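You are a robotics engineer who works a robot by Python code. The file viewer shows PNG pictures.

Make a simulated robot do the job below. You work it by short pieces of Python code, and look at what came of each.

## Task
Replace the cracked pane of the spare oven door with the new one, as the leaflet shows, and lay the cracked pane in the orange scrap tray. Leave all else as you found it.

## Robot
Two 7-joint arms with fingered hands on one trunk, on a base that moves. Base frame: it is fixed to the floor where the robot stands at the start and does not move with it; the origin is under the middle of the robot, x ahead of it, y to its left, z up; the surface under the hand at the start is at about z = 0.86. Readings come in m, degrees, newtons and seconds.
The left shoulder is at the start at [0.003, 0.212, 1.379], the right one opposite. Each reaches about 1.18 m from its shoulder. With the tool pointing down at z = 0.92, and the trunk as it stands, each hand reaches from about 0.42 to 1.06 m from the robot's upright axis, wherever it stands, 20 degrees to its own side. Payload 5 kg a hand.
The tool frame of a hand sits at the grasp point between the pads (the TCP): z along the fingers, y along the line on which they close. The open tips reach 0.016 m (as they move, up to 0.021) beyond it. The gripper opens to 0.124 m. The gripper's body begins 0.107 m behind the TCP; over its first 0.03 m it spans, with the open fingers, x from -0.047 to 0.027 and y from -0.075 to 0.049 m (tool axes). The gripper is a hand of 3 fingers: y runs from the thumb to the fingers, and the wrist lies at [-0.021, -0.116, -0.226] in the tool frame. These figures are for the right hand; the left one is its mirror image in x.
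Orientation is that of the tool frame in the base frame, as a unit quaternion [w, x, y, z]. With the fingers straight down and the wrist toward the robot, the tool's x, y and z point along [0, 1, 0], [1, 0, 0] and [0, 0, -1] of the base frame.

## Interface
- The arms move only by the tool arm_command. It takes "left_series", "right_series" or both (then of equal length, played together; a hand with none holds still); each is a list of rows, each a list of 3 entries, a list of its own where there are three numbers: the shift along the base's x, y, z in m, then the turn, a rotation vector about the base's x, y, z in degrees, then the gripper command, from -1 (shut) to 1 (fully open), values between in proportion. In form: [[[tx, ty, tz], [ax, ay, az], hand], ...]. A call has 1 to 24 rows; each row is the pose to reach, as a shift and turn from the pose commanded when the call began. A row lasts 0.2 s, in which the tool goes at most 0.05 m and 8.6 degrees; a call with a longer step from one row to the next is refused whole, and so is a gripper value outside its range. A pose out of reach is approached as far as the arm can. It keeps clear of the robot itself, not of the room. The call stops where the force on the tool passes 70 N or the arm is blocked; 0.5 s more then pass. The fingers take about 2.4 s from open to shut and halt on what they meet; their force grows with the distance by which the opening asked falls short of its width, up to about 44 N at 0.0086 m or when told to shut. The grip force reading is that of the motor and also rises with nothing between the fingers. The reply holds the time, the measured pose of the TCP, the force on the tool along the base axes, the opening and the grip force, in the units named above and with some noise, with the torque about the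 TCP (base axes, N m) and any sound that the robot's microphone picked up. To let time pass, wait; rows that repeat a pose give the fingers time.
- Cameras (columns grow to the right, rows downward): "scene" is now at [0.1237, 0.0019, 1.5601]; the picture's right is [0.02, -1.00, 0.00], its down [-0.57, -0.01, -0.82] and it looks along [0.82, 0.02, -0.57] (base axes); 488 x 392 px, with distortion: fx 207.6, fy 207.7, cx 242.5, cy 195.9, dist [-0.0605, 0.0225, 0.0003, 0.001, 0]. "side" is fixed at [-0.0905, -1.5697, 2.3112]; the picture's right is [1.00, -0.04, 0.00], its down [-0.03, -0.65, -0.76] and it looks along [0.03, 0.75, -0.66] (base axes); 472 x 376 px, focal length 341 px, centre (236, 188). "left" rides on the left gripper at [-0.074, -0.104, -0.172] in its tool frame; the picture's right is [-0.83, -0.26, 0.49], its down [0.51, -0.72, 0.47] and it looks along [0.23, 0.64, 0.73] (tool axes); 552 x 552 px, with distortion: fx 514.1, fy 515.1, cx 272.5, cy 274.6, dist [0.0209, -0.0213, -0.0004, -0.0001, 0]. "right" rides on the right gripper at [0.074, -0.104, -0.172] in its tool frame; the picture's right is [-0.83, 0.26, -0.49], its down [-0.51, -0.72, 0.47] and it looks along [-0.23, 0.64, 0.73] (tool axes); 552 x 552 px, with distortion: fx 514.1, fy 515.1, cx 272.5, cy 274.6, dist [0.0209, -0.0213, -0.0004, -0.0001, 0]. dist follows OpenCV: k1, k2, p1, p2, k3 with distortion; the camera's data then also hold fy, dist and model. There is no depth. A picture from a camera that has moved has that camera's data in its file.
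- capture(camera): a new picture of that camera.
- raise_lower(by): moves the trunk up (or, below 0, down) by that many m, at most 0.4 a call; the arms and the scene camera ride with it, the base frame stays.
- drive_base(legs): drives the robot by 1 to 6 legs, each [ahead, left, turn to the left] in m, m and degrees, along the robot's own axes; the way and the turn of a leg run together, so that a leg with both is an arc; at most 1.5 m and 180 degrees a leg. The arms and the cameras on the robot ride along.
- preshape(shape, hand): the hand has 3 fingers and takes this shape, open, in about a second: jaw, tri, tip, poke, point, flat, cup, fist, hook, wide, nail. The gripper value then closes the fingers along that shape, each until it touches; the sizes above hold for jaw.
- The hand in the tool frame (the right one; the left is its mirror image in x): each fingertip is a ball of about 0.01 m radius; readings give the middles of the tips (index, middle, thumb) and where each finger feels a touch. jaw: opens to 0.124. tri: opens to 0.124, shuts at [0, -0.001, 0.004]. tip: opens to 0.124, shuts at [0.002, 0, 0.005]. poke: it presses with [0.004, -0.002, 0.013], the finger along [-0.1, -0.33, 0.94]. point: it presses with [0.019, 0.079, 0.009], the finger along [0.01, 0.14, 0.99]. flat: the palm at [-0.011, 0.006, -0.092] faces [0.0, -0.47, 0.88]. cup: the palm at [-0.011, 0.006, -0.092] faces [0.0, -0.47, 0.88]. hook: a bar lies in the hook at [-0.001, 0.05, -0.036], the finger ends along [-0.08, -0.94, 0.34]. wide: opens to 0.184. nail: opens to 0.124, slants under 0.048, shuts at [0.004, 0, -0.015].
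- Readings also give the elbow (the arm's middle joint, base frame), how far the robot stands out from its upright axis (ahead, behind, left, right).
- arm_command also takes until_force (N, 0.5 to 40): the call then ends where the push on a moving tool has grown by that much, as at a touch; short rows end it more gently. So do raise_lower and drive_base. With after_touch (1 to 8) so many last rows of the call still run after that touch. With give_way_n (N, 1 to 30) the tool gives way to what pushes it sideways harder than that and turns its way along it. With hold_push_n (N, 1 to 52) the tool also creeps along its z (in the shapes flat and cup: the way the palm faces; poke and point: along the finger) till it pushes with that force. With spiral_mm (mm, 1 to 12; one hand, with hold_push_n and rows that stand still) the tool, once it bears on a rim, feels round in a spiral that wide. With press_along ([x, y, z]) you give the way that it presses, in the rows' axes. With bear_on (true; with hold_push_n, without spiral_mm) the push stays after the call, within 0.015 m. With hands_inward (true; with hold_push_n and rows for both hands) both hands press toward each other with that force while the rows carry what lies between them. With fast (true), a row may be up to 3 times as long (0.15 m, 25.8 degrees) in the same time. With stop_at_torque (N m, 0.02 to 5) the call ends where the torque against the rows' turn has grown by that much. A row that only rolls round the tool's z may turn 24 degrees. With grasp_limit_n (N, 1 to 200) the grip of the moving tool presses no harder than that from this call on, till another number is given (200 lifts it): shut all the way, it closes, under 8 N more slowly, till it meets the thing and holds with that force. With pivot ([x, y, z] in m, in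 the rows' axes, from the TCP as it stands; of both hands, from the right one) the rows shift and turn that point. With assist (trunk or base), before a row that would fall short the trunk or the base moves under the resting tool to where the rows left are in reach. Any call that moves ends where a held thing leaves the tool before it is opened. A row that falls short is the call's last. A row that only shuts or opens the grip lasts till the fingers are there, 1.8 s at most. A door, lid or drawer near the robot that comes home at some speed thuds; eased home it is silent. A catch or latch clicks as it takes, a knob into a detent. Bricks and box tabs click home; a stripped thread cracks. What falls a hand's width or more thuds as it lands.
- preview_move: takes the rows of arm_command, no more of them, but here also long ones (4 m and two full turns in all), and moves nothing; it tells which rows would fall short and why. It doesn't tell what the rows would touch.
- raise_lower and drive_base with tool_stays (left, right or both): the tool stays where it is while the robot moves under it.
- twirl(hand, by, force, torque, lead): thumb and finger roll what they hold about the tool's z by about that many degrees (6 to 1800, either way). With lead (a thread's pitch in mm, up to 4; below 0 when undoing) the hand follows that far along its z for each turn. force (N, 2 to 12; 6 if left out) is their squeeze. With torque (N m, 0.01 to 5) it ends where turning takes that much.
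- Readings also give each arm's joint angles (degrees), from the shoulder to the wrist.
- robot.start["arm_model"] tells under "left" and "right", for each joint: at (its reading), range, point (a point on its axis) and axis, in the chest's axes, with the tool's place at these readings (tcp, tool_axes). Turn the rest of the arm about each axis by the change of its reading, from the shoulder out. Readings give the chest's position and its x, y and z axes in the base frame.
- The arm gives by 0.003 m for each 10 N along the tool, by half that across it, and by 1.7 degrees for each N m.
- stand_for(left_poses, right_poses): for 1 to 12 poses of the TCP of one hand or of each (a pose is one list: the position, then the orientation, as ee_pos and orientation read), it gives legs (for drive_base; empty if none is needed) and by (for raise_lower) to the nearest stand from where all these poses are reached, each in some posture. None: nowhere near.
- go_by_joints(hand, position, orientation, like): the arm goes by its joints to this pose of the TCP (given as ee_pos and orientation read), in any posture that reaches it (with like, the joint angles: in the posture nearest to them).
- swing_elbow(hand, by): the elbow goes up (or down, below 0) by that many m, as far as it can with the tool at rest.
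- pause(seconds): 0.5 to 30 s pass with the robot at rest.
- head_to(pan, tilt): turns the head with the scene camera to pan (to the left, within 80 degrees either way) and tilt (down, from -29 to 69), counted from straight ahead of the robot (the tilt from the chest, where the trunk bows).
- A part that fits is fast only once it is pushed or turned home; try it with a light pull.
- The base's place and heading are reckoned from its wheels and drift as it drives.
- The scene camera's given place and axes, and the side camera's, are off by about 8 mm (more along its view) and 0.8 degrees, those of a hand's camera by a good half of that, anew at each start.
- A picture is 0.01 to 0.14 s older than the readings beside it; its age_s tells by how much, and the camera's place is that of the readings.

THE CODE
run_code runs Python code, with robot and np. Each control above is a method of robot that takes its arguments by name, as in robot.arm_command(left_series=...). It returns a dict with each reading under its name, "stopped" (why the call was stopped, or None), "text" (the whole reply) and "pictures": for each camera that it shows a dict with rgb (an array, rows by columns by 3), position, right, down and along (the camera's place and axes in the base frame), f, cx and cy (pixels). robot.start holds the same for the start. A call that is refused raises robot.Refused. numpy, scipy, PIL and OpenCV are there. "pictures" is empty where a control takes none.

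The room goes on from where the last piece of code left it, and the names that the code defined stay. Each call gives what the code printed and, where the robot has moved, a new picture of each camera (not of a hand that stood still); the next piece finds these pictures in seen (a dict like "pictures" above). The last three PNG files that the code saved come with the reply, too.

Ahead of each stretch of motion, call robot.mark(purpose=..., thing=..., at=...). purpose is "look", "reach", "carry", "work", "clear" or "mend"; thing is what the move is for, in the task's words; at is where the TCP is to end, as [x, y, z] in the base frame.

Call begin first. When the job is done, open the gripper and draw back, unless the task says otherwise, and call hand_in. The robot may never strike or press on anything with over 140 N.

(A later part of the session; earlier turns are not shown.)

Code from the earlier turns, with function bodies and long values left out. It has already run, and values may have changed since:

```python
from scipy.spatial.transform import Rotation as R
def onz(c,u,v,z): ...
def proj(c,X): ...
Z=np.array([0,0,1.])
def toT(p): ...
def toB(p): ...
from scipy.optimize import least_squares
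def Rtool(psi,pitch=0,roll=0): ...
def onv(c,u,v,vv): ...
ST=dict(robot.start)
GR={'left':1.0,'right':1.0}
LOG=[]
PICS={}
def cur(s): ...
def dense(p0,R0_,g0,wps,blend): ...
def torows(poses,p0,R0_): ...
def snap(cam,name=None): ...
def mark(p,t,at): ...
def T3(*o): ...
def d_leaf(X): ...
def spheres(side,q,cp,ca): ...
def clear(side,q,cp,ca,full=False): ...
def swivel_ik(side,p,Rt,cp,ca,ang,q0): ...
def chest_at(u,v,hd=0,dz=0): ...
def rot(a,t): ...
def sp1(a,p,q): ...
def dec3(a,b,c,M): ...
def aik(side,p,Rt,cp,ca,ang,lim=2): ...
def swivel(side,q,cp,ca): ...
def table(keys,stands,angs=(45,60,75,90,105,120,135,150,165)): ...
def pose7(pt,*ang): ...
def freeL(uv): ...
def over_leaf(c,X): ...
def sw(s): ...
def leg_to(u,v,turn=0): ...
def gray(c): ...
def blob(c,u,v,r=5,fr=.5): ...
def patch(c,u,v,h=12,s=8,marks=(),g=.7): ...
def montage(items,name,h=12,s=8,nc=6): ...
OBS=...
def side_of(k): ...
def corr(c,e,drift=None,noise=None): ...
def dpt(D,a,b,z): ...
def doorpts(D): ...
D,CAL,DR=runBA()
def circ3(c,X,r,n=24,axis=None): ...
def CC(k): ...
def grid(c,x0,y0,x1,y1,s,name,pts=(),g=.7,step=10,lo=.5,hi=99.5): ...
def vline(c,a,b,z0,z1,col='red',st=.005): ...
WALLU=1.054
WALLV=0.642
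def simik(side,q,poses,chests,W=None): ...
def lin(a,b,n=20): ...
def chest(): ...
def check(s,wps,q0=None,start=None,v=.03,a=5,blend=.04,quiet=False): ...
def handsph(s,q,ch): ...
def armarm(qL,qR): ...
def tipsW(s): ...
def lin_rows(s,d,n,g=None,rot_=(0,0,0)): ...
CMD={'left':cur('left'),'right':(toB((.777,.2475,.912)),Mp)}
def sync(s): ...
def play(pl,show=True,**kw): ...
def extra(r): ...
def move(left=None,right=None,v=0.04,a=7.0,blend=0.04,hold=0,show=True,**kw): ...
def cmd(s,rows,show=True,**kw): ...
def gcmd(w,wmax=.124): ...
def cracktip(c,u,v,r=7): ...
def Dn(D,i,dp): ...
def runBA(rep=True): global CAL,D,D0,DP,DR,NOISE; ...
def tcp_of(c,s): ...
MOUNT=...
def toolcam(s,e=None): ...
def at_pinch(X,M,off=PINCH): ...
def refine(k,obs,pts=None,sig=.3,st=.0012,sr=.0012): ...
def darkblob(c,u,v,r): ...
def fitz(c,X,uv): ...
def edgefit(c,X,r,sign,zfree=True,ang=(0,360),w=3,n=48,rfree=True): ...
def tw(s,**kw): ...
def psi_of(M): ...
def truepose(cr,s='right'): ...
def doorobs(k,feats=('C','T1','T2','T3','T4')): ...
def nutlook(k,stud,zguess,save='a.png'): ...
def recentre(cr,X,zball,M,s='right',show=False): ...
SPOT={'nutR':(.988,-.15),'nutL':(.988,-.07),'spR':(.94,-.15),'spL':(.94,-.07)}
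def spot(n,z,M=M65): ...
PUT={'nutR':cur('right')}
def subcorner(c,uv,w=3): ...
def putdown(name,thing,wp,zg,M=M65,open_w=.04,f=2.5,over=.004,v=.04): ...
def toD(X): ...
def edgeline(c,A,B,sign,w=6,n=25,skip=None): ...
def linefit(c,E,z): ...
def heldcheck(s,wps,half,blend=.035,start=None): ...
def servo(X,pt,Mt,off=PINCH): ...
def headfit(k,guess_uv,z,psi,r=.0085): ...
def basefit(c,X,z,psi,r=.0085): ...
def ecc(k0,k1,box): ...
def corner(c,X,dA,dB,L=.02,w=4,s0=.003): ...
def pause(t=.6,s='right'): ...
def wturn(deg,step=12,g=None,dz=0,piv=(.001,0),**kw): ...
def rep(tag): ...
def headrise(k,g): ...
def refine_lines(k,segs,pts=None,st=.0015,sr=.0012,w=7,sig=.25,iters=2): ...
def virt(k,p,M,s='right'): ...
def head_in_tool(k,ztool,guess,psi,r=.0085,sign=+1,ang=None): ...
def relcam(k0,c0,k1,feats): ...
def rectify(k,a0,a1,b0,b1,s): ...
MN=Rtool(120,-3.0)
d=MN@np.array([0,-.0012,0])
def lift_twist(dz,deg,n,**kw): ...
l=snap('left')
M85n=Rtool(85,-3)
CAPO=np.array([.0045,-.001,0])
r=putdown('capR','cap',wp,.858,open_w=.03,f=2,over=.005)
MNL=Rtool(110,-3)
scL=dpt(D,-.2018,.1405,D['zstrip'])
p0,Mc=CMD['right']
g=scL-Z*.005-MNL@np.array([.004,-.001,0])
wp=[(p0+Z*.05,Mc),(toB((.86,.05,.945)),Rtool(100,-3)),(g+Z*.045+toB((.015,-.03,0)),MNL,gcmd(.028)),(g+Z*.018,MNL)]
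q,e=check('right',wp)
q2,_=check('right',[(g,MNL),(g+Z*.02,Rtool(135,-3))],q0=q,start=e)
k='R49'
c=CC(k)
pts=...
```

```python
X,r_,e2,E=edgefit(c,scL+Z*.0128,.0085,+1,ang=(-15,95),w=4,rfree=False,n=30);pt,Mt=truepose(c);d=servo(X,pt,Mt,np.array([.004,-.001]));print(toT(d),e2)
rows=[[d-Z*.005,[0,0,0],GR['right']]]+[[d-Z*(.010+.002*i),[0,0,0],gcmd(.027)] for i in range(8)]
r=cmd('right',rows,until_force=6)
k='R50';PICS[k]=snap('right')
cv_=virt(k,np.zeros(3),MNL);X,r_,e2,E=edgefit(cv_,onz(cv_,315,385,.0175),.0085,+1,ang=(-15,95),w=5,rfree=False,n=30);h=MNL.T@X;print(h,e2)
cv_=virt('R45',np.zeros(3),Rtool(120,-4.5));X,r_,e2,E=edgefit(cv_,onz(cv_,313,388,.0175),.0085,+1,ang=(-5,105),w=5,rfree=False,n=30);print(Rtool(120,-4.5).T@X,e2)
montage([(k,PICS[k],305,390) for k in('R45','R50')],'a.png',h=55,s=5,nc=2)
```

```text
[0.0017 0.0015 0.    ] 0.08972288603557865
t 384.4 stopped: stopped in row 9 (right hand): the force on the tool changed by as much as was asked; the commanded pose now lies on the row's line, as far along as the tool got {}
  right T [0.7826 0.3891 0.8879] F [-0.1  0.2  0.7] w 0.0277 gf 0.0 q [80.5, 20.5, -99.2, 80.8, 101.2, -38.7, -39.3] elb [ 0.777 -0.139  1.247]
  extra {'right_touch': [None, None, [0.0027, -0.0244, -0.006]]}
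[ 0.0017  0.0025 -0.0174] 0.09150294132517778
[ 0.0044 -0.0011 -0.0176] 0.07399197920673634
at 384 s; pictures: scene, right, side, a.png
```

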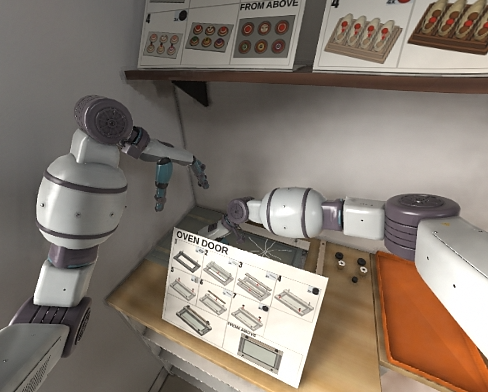

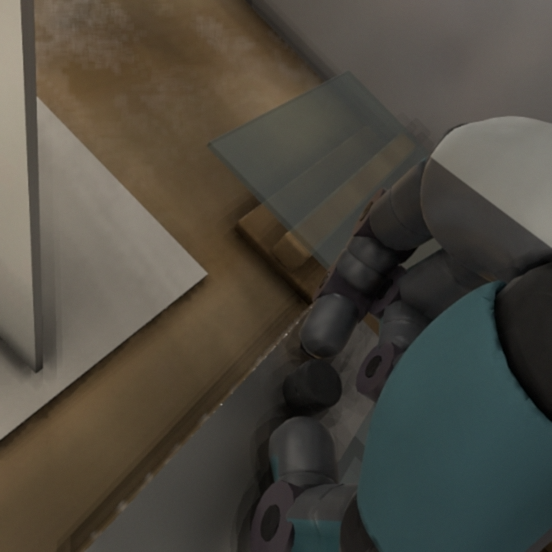

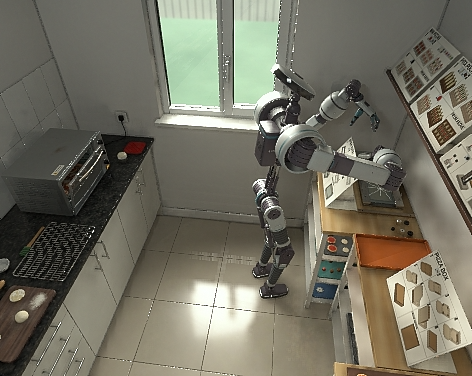

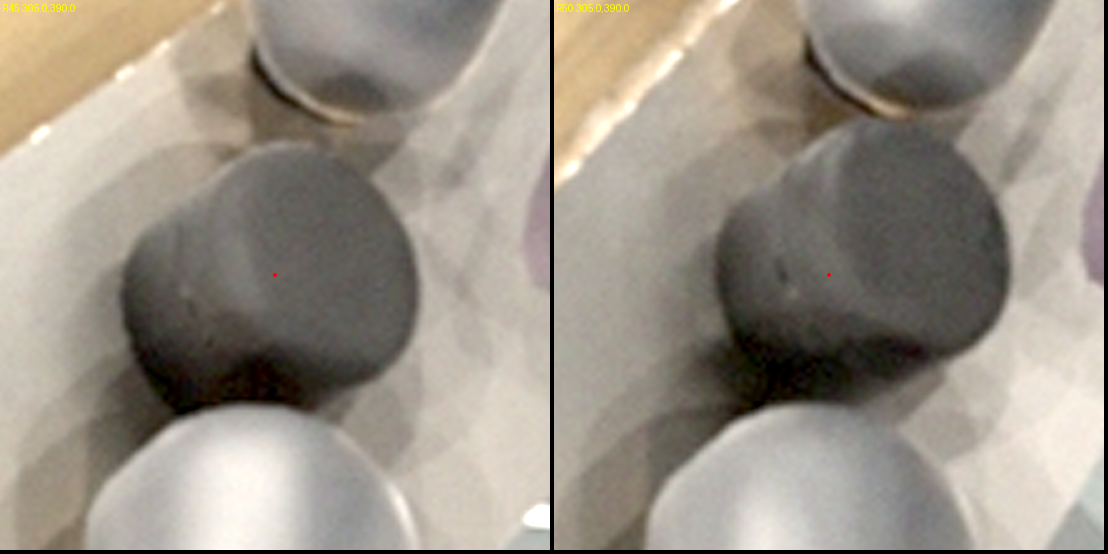

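```python
d=MNL@np.array([h[0]-.0045,h[1]+.001,0]);d[2]=0
mark('work','cap',cur('right')[0]+d+Z*.016)
cmd('right',[[d+Z*.0005,[0,0,0],GR['right']]],show=False)
r=cmd('right',[[[0,0,0],[0,0,0],-1]]*3,grasp_limit_n=200,hold_push_n=7);print(r['right_fingertips'])
r=lift_twist(.010,12,3,until_force=32);print(r['right_fingertips'],r['right_wrist_torque'])
if not r['stopped'] and r['right_grip_width']>.004:
    r=lift_twist(.007,4,2,until_force=20);print(r['right_fingertips'],r['right_wrist_torque'])
k='R51';PICS[k]=snap('right');c=CC(k);grid(c,220,300,380,480,6,'a.png')
```

```text
t 387.2 stopped: None {}
  right T [0.784  0.3961 0.887 ] F [-0.1 -1.3  6.7] w 0.0094 gf 43.7 q [80.1, 19.8, -98.7, 79.7, 101.5, -38.9, -40.0] elb [ 0.774 -0.134  1.241]
  extra {'left_mean force': [0.1, 0.24, 0.07], 'right_mean force': [-0.44, -0.61, 8.1], 'right_touch': [[0.0036, 0.006, -0.011], None, [0.0025, -0.0126, -0.0141]]}
[[0.0064, 0.0125, -0.0152], [-0.0128, -0.003, -0.0711], [0.0029, -0.0182, -0.0184]]
t 388.4 stopped: None {'heard': 'pop'}
  right T [0.7838 0.3956 0.8931] F [-0.2  3.4  1.3] w 0.0073 gf 44.3 q [78.0, 18.0, -93.9, 74.8, 108.4, -48.8, -57.0] elb [ 0.771 -0.12   1.228]
  extra {'right_touch': [[0.0049, 0.0058, -0.013], None, [0.0041, -0.0112, -0.0141]], 'heard': 'pop'}
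[[0.0061, 0.0119, -0.014], [-0.0131, -0.0019, -0.0716], [0.0029, -0.0184, -0.0177]] [0.0, -0.02, -0.04]
t 389.2 stopped: None {}
  right T [0.784  0.3949 0.9006] F [-0.8  0.8 -0.2] w 0.0072 gf 44.2 q [78.0, 17.3, -92.7, 73.6, 109.9, -52.3, -61.5] elb [ 0.767 -0.113  1.228]
  extra {'right_touch': [[0.0045, 0.0055, -0.0136], None, [0.0045, -0.0113, -0.0135]]}
[[0.0061, 0.0119, -0.014], [-0.0131, -0.0019, -0.0716], [0.0028, -0.0188, -0.0172]] [0.0, 0.01, 0.01]
at 389 s; pictures: scene, right, side, a.png
```

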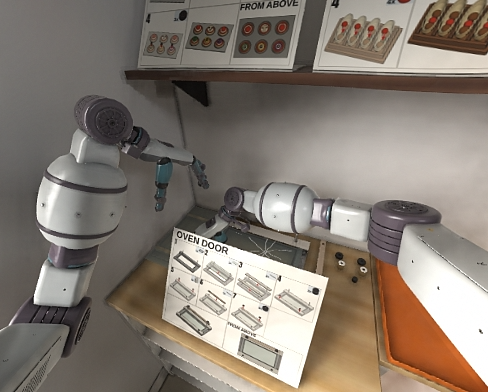

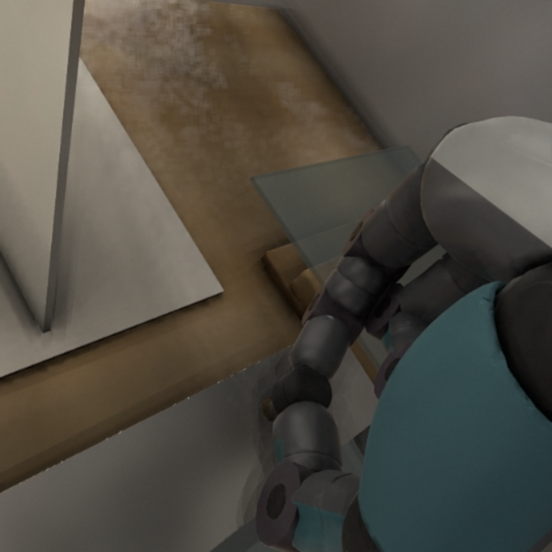

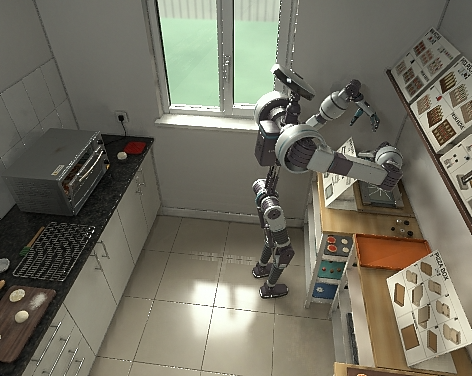

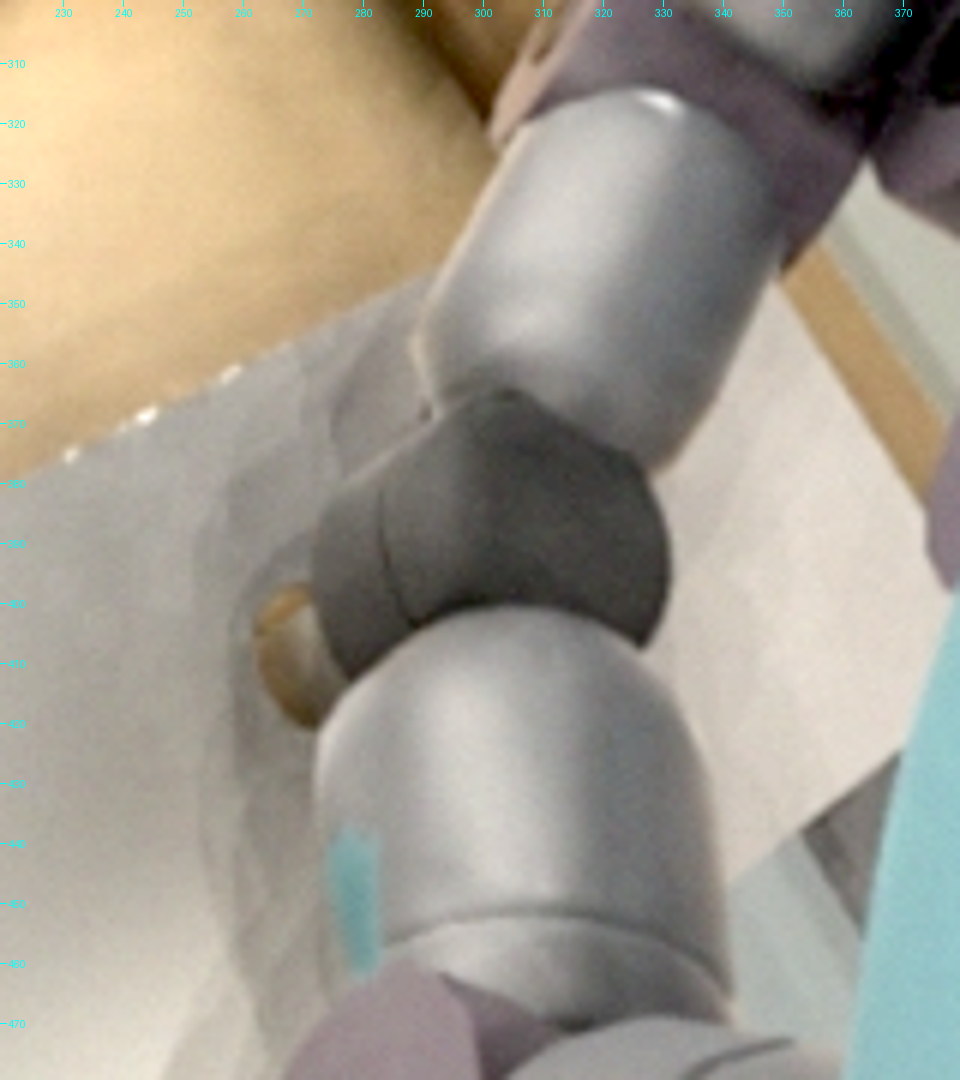

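```python
sync('right');p0,Mc=CMD['right'];g=toB((*SPOT['capL'],.857))-M85n@CAPO
wp=[(p0+Z*.028+toB((.004,0,0)),Mc),(toB((.84,0.15,.945)),Rtool(105,-3)),(np.r_[g[:2],.925],M85n),(g+Z*.008,M85n)]
r=putdown('capL','cap',wp,.857,open_w=.03,f=2,over=.006)
montage([(k,PICS[k],305,390) for k in('Rput_capL','Rrel_capL')],'a.png',h=70,s=4,nc=2)
PICS['L52']=snap('left');o=doorobs('L52');print(o)
def doorfit(c,o):
    def f(x):
        d=dict(D);d.update(u=x[0],v=x[1],yaw=x[2]);pts=doorpts(d);return (proj(c,[pts[n] for n in o])-np.array(list(o.values()))).ravel()
    s=least_squares(f,[D['u'],D['v'],D['yaw']],x_scale=.001);return s.x,np.abs(s.fun).max()
cL=corr(PICS['L9'],CAL['left'],None,NOISE['L9'])
print(doorfit(cL,o),doorfit(cL,{n:OBS['L9'][n] for n in o}))
grid(PICS['L52'],230,80,552,520,3,'b.png',[(*x,'lime') for x in proj(cL,list(doorpts(D).values()))],step=20)
```

```text
check right {'leaf': (0.076, 'fore'), 'rear': (0.066, 'wrist'), 'left': (0.192, 'palm'), 'shelf': (0.143, 'upper')} margin [89.0, 41.0, 52.0, 42.0, 53.0, 62.0, 111.0] swivel 103 q [72.0, 67.0, -95.0, 97.0, 111.0, -33.0, -53.0]
t 392.8 stopped: None {}
  right T [ 0.9044 -0.0596  0.8652] F [-0.4 -0.3  0.3] w 0.0072 gf 43.8 q [73.1, 66.1, -95.7, 96.7, 110.7, -33.2, -53.0] elb [ 0.668 -0.493  1.284]
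  extra {'right_touch': [[0.0051, 0.0062, -0.0112], None, [0.0033, -0.0105, -0.0139]]}
t 394.6 stopped: stopped in row 7 (right hand): the force on the tool changed by as much as was asked; the commanded pose now lies on the row's line, as far along as the tool got {}
  right T [ 0.9049 -0.0571  0.8541] F [-0.3  0.6  0. ] w 0.0073 gf 44.1 q [72.2, 65.6, -95.4, 95.9, 110.9, -32.8, -53.7] elb [ 0.669 -0.494  1.281]
  extra {'right_touch': [[0.0051, 0.0061, -0.0119], None, [0.003, -0.0107, -0.0139]]}
{'C': (np.float64(462.46666666666664), np.float64(246.6)), 'T1': (410.3353162376691, 349.24262887157334), 'T2': (376.8184920455803, 283.67743322833655), 'T3': (517.5586990556022, 206.50037753923243), 'T4': (492.49604459786207, 167.36054394922715)}
(array([ 0.9784,  0.2434, -0.0277]), np.float64(0.2939804879648591)) (array([ 0.9777,  0.2425, -0.019 ]), np.float64(0.6216460783808202))
at 396 s; pictures: scene, right, side, a.png, b.png
```

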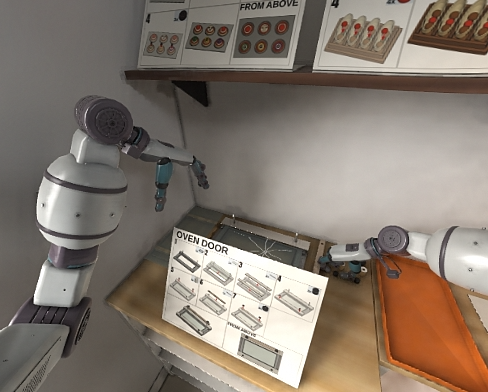

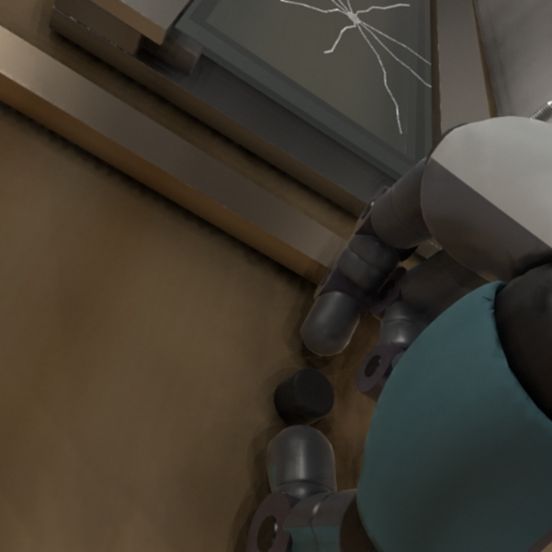

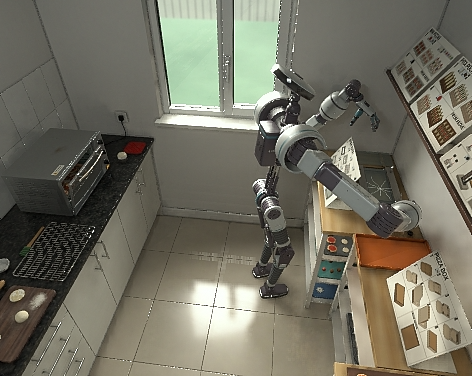

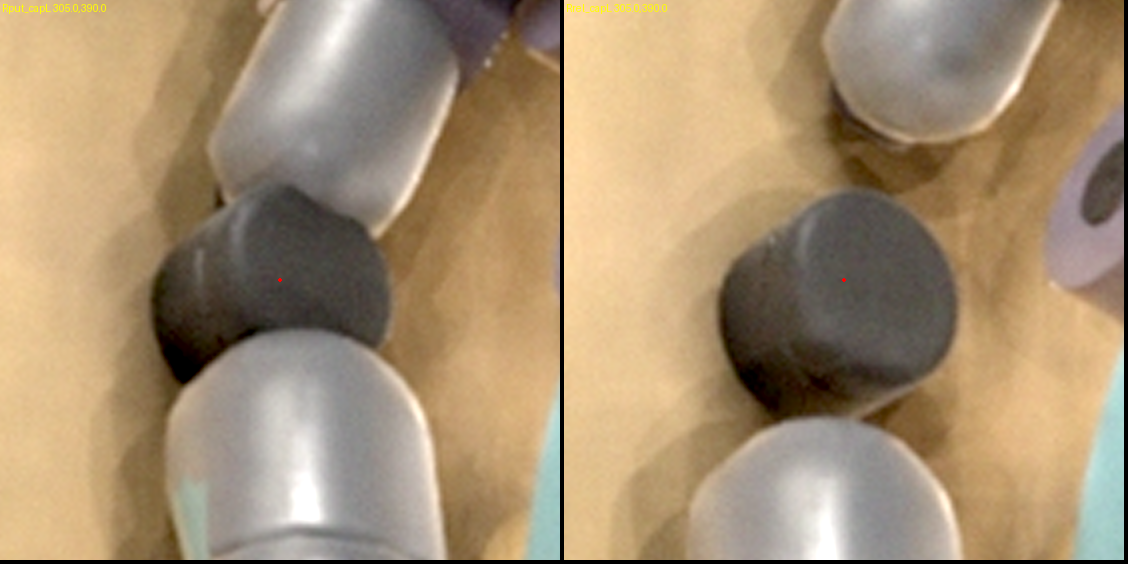

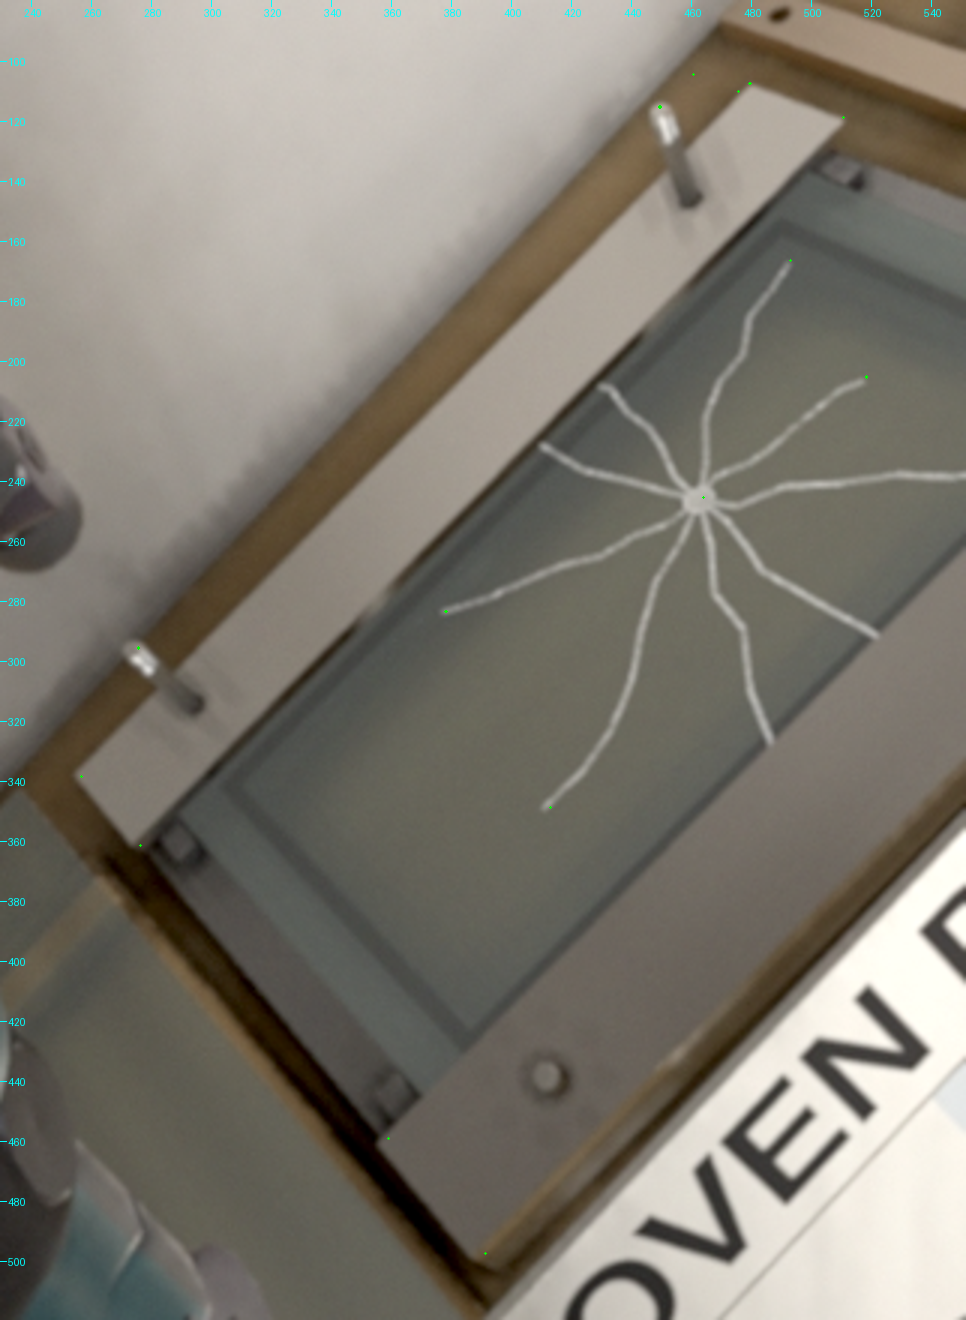

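```python
names=['Rtool','cur','sync','upd','move','cmd','lin_rows','gcmd','mark','putdown','spot','at_pinch','rep','pause','psi_of','tipsW','sw','check','aik','clear','armarm','heldcheck','table','snap','CC','corr','proj','onz','T3','truepose','toolcam','virt','dpt','toD','doorpts','toT','toB']
from PIL import Image
for cam,k in(('left','L60'),('scene','S60'),('side','D60')):
    c=snap(cam,k); im=Image.fromarray(c['rgb']); im=im.resize((im.width*2,im.height*2),Image.LANCZOS); im.save(k+'.png')
```

```text
at 396 s; pictures: L60.png, S60.png, D60.png
```

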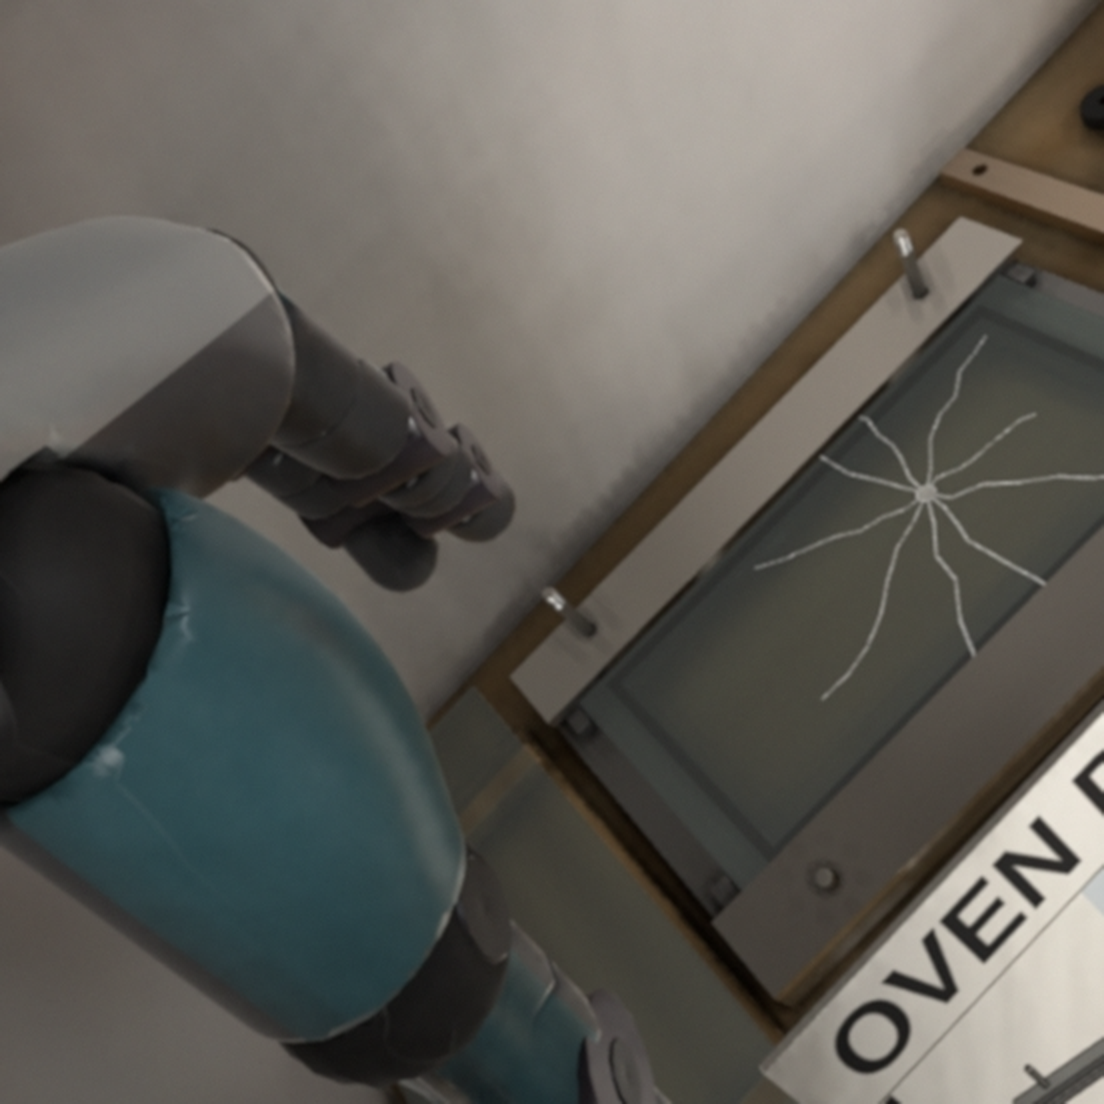

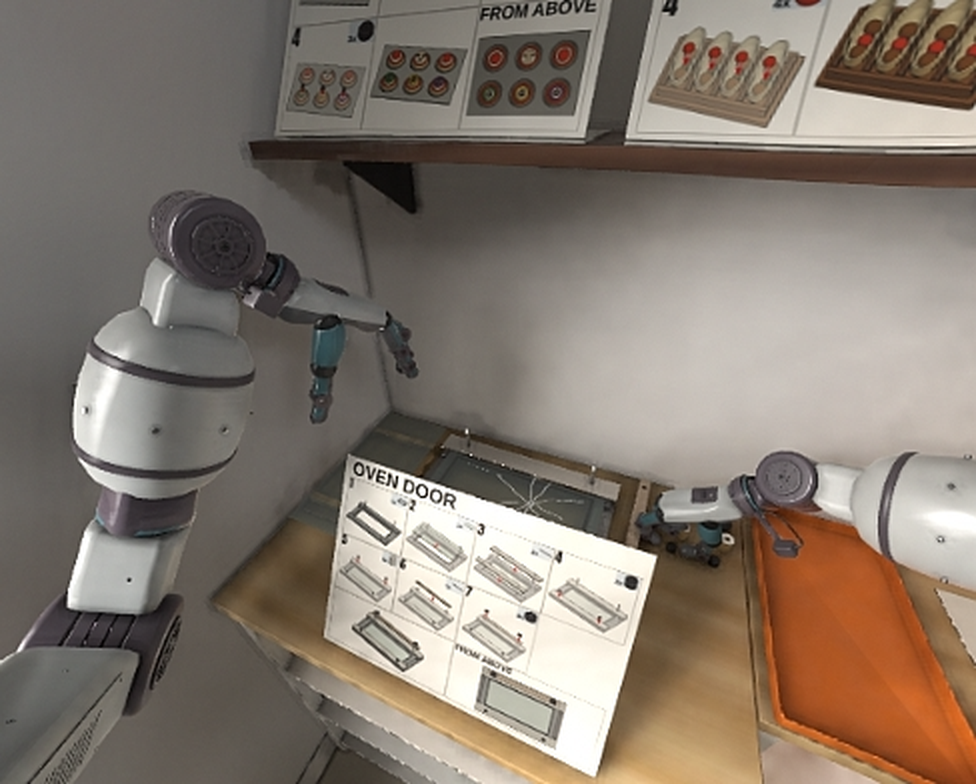

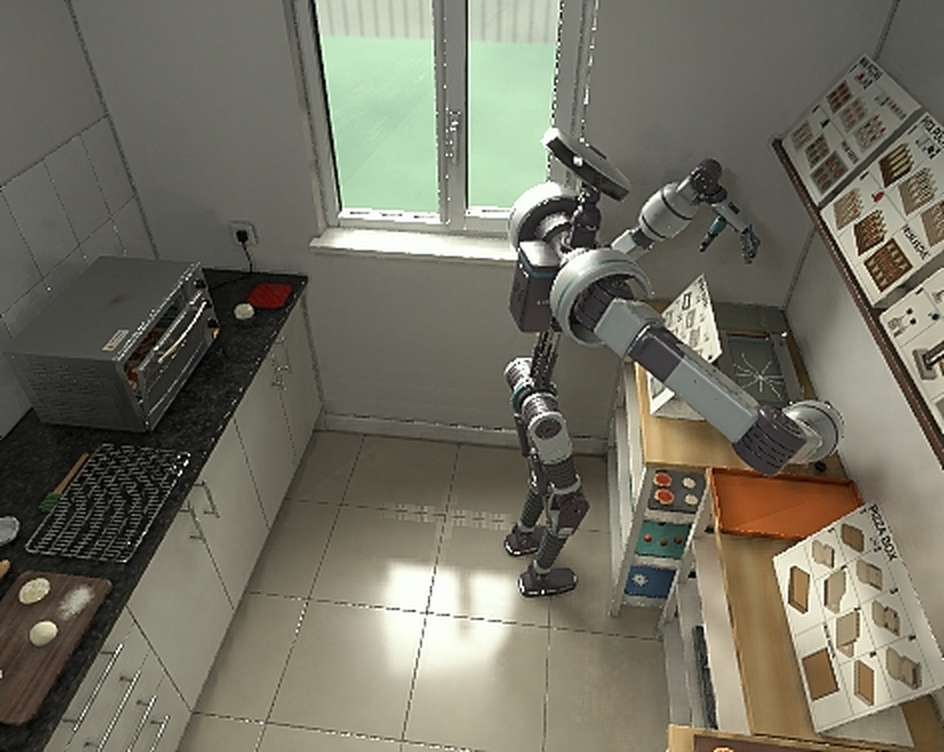

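```python
print(list(PICS))
print(SPOT)
print({k:(toT(v[0]).round(4),round(psi_of(v[1]),1)) for k,v in PUT.items()})
print(CAL, WALLU, WALLV, MOUNT)
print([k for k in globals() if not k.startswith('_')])
```

```text
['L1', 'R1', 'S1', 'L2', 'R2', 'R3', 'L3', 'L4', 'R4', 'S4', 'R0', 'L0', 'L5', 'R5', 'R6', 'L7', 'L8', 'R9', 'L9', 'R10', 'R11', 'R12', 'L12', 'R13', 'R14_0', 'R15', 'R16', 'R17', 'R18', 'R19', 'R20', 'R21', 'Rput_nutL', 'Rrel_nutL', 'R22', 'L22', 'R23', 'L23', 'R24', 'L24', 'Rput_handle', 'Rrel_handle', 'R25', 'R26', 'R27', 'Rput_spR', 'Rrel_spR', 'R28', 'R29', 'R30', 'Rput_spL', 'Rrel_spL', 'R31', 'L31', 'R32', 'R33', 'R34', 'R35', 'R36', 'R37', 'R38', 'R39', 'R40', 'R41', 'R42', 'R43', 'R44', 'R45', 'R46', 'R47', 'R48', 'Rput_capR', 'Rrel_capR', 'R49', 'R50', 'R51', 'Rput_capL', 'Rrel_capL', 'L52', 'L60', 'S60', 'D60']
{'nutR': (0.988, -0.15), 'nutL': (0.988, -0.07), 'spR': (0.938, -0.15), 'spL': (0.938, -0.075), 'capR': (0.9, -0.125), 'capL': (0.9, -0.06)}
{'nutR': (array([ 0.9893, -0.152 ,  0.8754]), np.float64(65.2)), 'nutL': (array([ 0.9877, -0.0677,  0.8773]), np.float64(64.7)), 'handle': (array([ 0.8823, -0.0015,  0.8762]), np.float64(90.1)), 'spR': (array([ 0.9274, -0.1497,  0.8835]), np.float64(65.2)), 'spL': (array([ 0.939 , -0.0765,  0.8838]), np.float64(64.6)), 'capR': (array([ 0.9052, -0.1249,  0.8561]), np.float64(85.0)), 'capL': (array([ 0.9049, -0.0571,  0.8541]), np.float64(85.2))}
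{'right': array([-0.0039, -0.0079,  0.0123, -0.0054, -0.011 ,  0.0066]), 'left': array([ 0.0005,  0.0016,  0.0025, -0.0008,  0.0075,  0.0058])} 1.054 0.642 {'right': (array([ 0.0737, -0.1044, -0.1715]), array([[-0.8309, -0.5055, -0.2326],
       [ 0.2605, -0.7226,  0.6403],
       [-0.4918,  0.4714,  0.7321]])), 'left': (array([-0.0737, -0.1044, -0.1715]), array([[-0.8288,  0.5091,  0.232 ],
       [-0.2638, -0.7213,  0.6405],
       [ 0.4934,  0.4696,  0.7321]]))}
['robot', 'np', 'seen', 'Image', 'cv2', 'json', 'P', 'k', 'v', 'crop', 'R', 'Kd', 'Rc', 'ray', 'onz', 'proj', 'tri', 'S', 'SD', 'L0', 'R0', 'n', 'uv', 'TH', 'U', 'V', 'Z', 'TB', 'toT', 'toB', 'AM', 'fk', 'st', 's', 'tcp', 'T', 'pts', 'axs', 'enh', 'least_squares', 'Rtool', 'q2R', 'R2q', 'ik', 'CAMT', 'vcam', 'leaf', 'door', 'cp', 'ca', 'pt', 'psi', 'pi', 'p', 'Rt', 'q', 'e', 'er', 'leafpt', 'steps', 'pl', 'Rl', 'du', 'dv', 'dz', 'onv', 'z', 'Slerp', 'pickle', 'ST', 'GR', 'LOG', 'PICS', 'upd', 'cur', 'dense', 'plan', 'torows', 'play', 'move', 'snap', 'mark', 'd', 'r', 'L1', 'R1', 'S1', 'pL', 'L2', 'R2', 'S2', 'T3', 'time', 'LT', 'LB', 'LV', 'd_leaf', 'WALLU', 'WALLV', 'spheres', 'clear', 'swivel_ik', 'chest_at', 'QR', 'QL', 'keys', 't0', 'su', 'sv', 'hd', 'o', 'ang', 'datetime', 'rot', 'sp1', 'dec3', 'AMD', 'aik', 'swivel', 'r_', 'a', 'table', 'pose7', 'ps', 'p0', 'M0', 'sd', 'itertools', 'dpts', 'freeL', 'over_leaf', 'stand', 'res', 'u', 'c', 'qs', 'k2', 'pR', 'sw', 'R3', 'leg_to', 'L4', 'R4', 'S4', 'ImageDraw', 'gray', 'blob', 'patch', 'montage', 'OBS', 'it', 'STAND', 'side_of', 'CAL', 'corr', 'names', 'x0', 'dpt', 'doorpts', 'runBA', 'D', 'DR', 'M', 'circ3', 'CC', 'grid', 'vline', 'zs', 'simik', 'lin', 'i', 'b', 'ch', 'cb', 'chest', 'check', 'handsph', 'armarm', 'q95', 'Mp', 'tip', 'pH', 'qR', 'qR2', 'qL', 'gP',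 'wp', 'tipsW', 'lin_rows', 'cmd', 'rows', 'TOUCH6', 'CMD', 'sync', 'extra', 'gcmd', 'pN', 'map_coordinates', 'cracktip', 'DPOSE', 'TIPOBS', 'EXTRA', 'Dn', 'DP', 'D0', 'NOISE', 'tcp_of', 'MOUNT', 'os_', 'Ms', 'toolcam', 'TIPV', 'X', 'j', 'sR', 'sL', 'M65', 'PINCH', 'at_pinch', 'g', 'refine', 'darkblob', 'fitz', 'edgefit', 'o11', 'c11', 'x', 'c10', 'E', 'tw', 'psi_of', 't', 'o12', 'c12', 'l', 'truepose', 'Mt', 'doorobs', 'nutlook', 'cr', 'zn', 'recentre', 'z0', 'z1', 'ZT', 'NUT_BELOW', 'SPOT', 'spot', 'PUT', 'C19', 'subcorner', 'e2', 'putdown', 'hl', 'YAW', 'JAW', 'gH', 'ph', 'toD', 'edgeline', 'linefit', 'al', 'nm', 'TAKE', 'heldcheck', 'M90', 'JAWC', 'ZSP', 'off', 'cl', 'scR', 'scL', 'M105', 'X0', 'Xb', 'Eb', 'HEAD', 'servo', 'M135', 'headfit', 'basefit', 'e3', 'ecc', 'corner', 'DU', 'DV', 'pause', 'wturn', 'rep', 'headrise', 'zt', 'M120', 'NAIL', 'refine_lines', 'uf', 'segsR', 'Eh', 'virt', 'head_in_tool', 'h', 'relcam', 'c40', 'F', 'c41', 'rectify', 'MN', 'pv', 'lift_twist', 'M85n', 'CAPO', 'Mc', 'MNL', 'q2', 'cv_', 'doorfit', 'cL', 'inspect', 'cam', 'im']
at 396 s; pictures: none, as the robot has not moved
```

```python
c=dict(cL);c['rgb']=PICS['L60']['rgb']
print(toT(cL['position']),toT(CC('L60')['position']))
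D_old=dict(D)
D.update(u=.9781,v=.2435,yaw=-.0262)
pts=doorpts(D)
pp=[tuple(proj(c,X)[0]) for X in pts.values()]
grid(c,240,270,440,520,5,'a.png',pp)
grid(c,400,60,552,260,6,'b.png',pp)
grid(PICS['R49'],0,0,552,552,2,'c.png',step=50)
```

```text
[0.6018 0.3729 1.3816] [0.6021 0.3732 1.3817]
at 396 s; pictures: a.png, b.png, c.png
```

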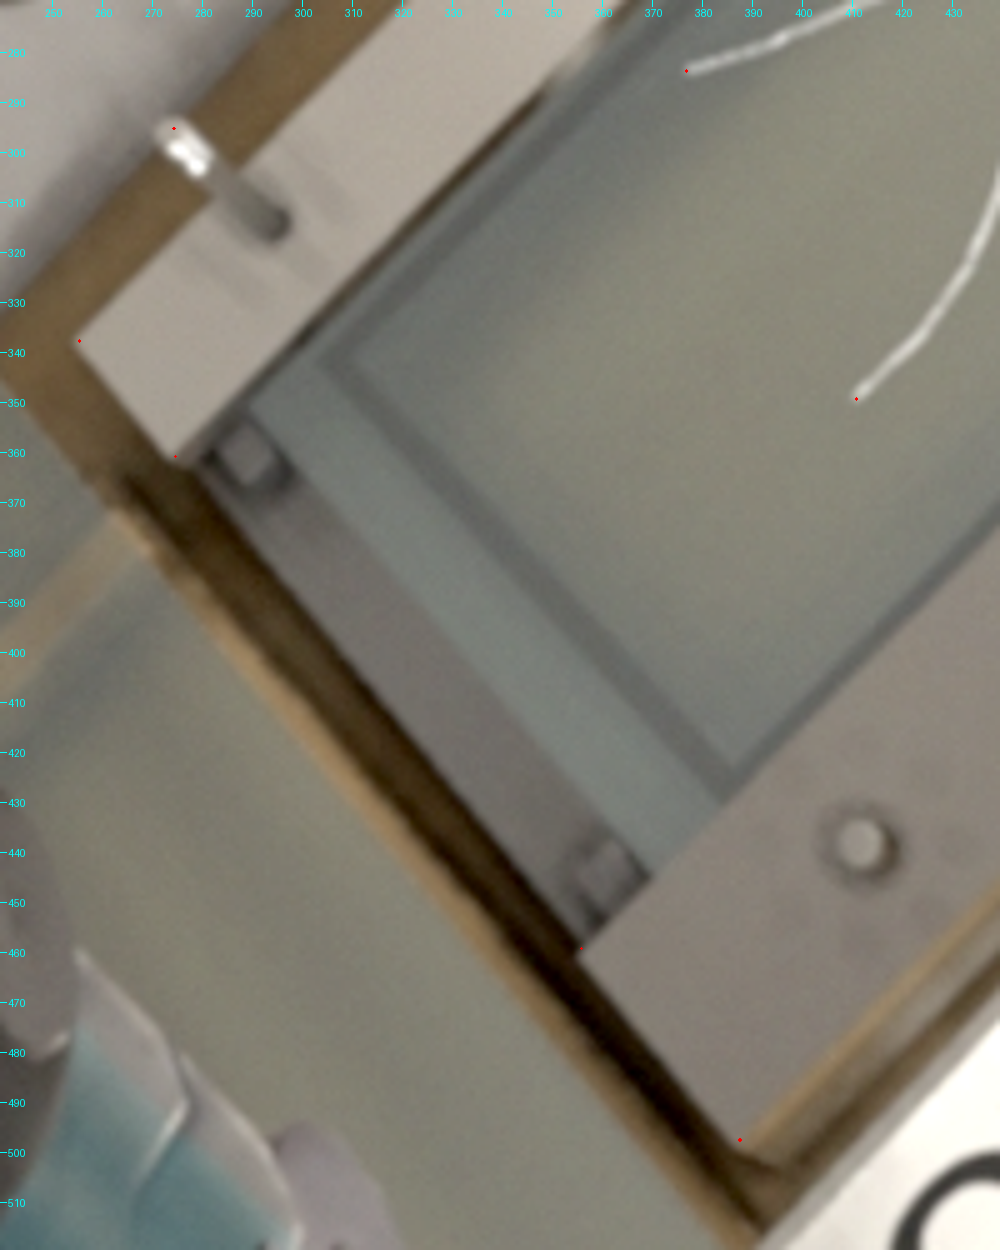

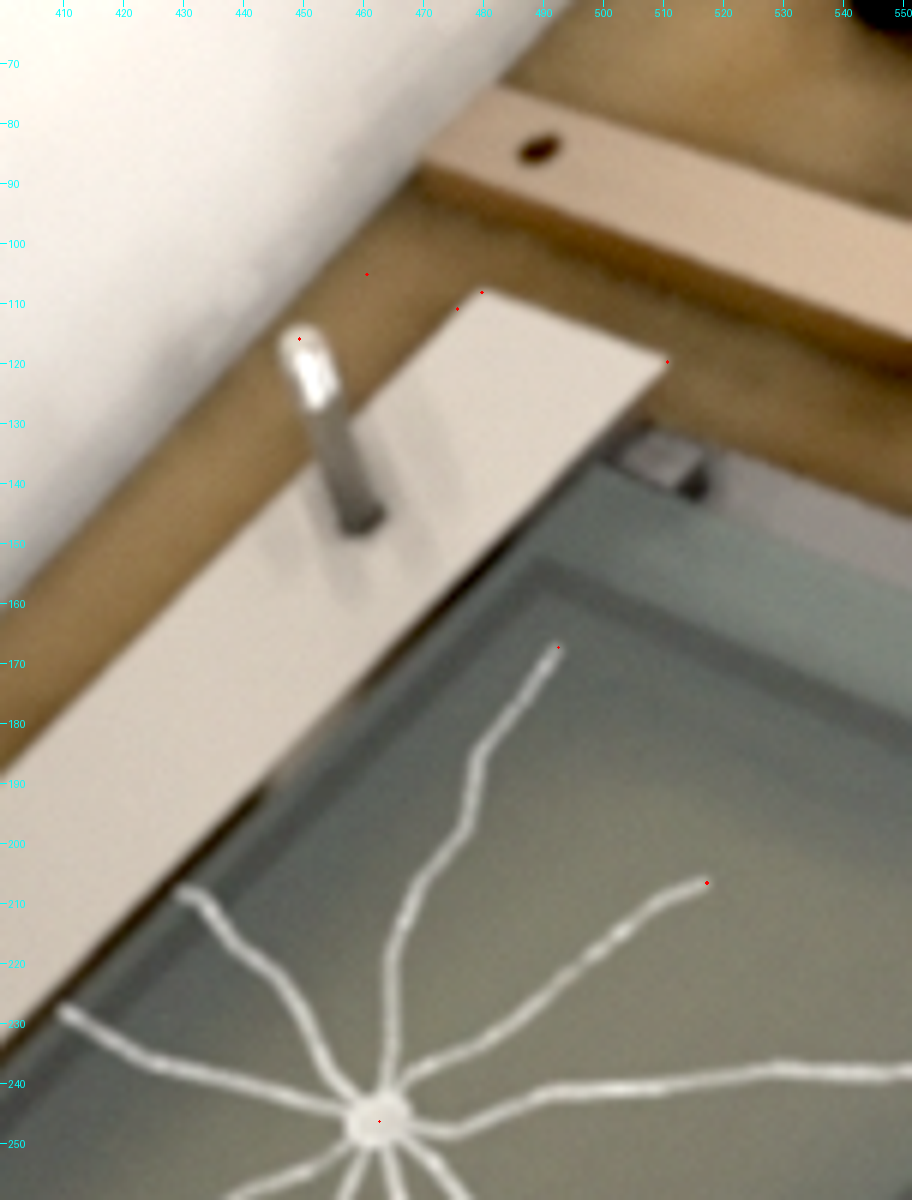

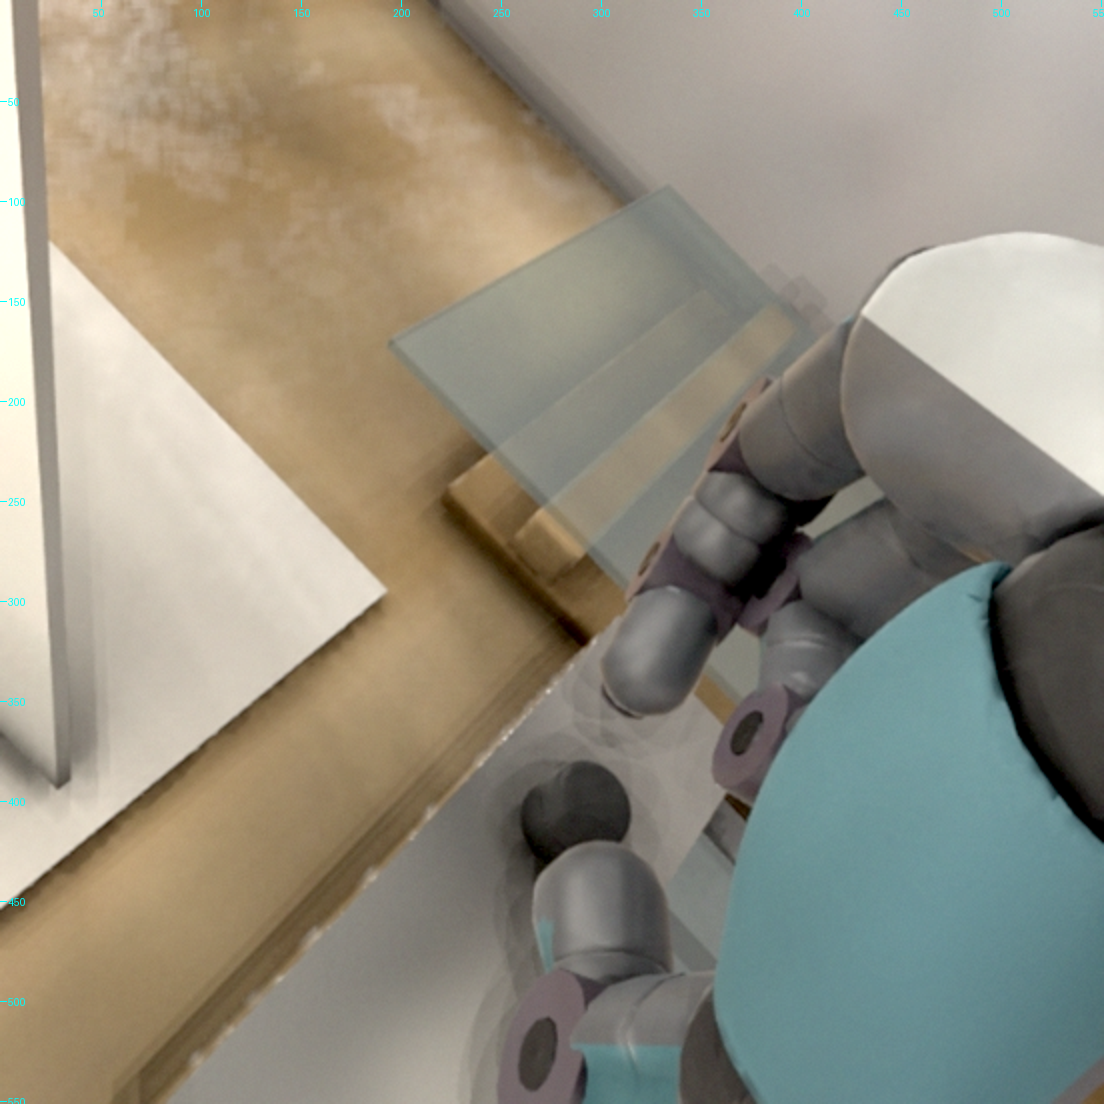

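```python
seenw=set()
for l in LOG:
    if l.get('right_shape')=='jaw' and round(l['right_grip_width'],3) not in seenw:
        seenw.add(round(l['right_grip_width'],3));print(l['right_grip_width'],l['right_fingertips'],l['right_gripper_force'])
YAW=np.degrees(D['yaw']);sR=dpt(D,0,-D['sp'],D['zs']);sL=dpt(D,0,D['sp'],D['zs'])
for pi in(-3,3):
    M=Rtool(0,pi);print(pi,toT(M@np.array([0,.03,0])))
MS=Rtool(YAW,0)
p0,Mn=cur('right')
up=p0+Z*.075
gS=dpt(D,-.0036,0,.90)
wp=[(up,Mn,GR['right'])]
q1,e1=check('right',wp)
wp2=[(toB((.90,.10,.985)),Rtool(35),gcmd(.08)),(gS+Z*.07,MS,gcmd(.064)),(gS+Z*.02,MS,gcmd(.064))]
q2,e2=check('right',wp2,q0=q1,start=e1);print(armarm(ST['left_joint angles'],q2))
wp3=[(gS+Z*.075,MS,0),(toB((.88,.02,.98)),Rtool(5),0),(toB((.82,-.11,.975)),Rtool(60),0),(toB((.685,-.135,.93)),Rtool(90),0),(toB((.685,-.14,.88)),Rtool(90),0)]
q3,e3=check('right',wp3,q0=q2,start=e2);heldcheck('right',wp3,(.195,.0225),start=e2)
MF=Rtool(180+YAW);gF=dpt(D,-.1987,0,.90)
wp4=[(toB((.70,-.13,.95)),Rtool(90),0),(toB((.80,.03,.97)),Rtool(150),0),(gF+Z*.05,MF,0),(gF,MF,0)]
q4,e4=check('right',wp4,q0=q3,start=e3);print(armarm(ST['left_joint angles'],q4))
```

```text
0.1237 [[0.0084, 0.0714, 0.0048], [-0.0156, 0.0708, 0.0052], [0.0002, -0.0721, 0.0021]] 0.0
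0.1235 [[0.0084, 0.0714, 0.0048], [-0.0163, 0.072, 0.0047], [0.0002, -0.0721, 0.0021]] 0.1
0.0467 [[0.008, 0.0327, 0.0054], [-0.0151, 0.0319, 0.0047], [0.0003, -0.0351, 0.0038]] 0.1
0.0409 [[0.0082, 0.0295, 0.005], [-0.0148, 0.0301, 0.0039], [0.0, -0.0308, 0.003]] 0.1
0.0417 [[0.0095, 0.0299, 0.0038], [-0.0148, 0.029, 0.0044], [0.0, -0.0308, 0.003]] 0.0
0.1214 [[0.0072, 0.0702, 0.0042], [-0.0163, 0.0674, 0.0054], [-0.0004, -0.072, 0.0027]] 0.1
0.0387 [[0.0078, 0.0291, 0.0047], [-0.015, 0.0293, 0.0054], [-0.0003, -0.0306, 0.0046]] 0.1
0.037 [[0.0072, 0.0268, 0.0047], [-0.0158, 0.0279, 0.0049], [-0.0001, -0.0281, 0.0023]] 0.0
0.0186 [[0.0089, 0.0169, 0.0044], [-0.0163, 0.0161, 0.0045], [-0.0009, -0.02, 0.0029]] 20.2
0.0381 [[0.0086, 0.0287, 0.0055], [-0.0162, 0.0292, 0.0052], [0.0007, -0.0307, 0.0041]] 0.0
0.035 [[0.008, 0.0267, 0.0052], [-0.0159, 0.0277, 0.0051], [-0.0002, -0.029, 0.0037]] 0.1
0.0113 [[0.0082, 0.0063, 0.0043], [-0.0159, 0.0192, 0.0051], [0.0015, -0.0143, 0.0033]] 11.9
0.0101 [[0.0081, 0.0039, 0.0038], [-0.0159, 0.0192, 0.0051], [0.0015, -0.0143, 0.0033]] 8.2
0.0398 [[0.0071, 0.0291, 0.0053], [-0.0167, 0.0295, 0.005], [0.0004, -0.0311, 0.0039]] 0.1
-3 [0.03   0.     0.0016]
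3 [ 0.03    0.     -0.0016]
check right {'leaf': (0.194, 'cam'), 'rear': (0.063, 'wrist'), 'left': (0.644, 'palm'), 'shelf': (0.161, 'fore')} margin [92.0, 78.0, 52.0, 43.0, 54.0, 77.0, 120.0] swivel 100 q [78.0, 69.0, -95.0, 101.0, 109.0, -38.0, -47.0]
check right {'leaf': (0.068, 'wrist'), 'rear': (0.02, 'palm'), 'left': (0.297, 'cam'), 'shelf': (0.136, 'upper')} margin [86.0, 51.0, 47.0, 31.0, 59.0, 33.0, 80.0] swivel 86 q [78.0, 28.0, -91.0, 88.0, 36.0, -79.0, 92.0]
(0.107, 'finger', 'fore')
check right {'leaf': (0.023, 'wrist'), 'rear': (0.02, 'palm'), 'left': (0.297, 'cam'), 'shelf': (0.149, 'upper')} margin [87.0, 51.0, 38.0, 15.0, 74.0, 33.0, 80.0] swivel 112 q [75.0, 86.0, -109.0, 126.0, 89.0, -27.0, -40.0]
held: max u 1.002 max v 0.437 leaf 0.034
check right {'leaf': (0.067, 'palm'), 'rear': (0.065, 'wrist'), 'left': (0.312, 'wrist'), 'shelf': (0.114, 'upper')} margin [84.0, 44.0, 39.0, 15.0, 45.0, 31.0, 64.0] swivel 93 q [83.0, 21.0, -99.0, 75.0, 117.0, -82.0, -108.0]
(0.069, 'finger', 'wrist')
at 396 s; pictures: none, as the robot has not moved
```

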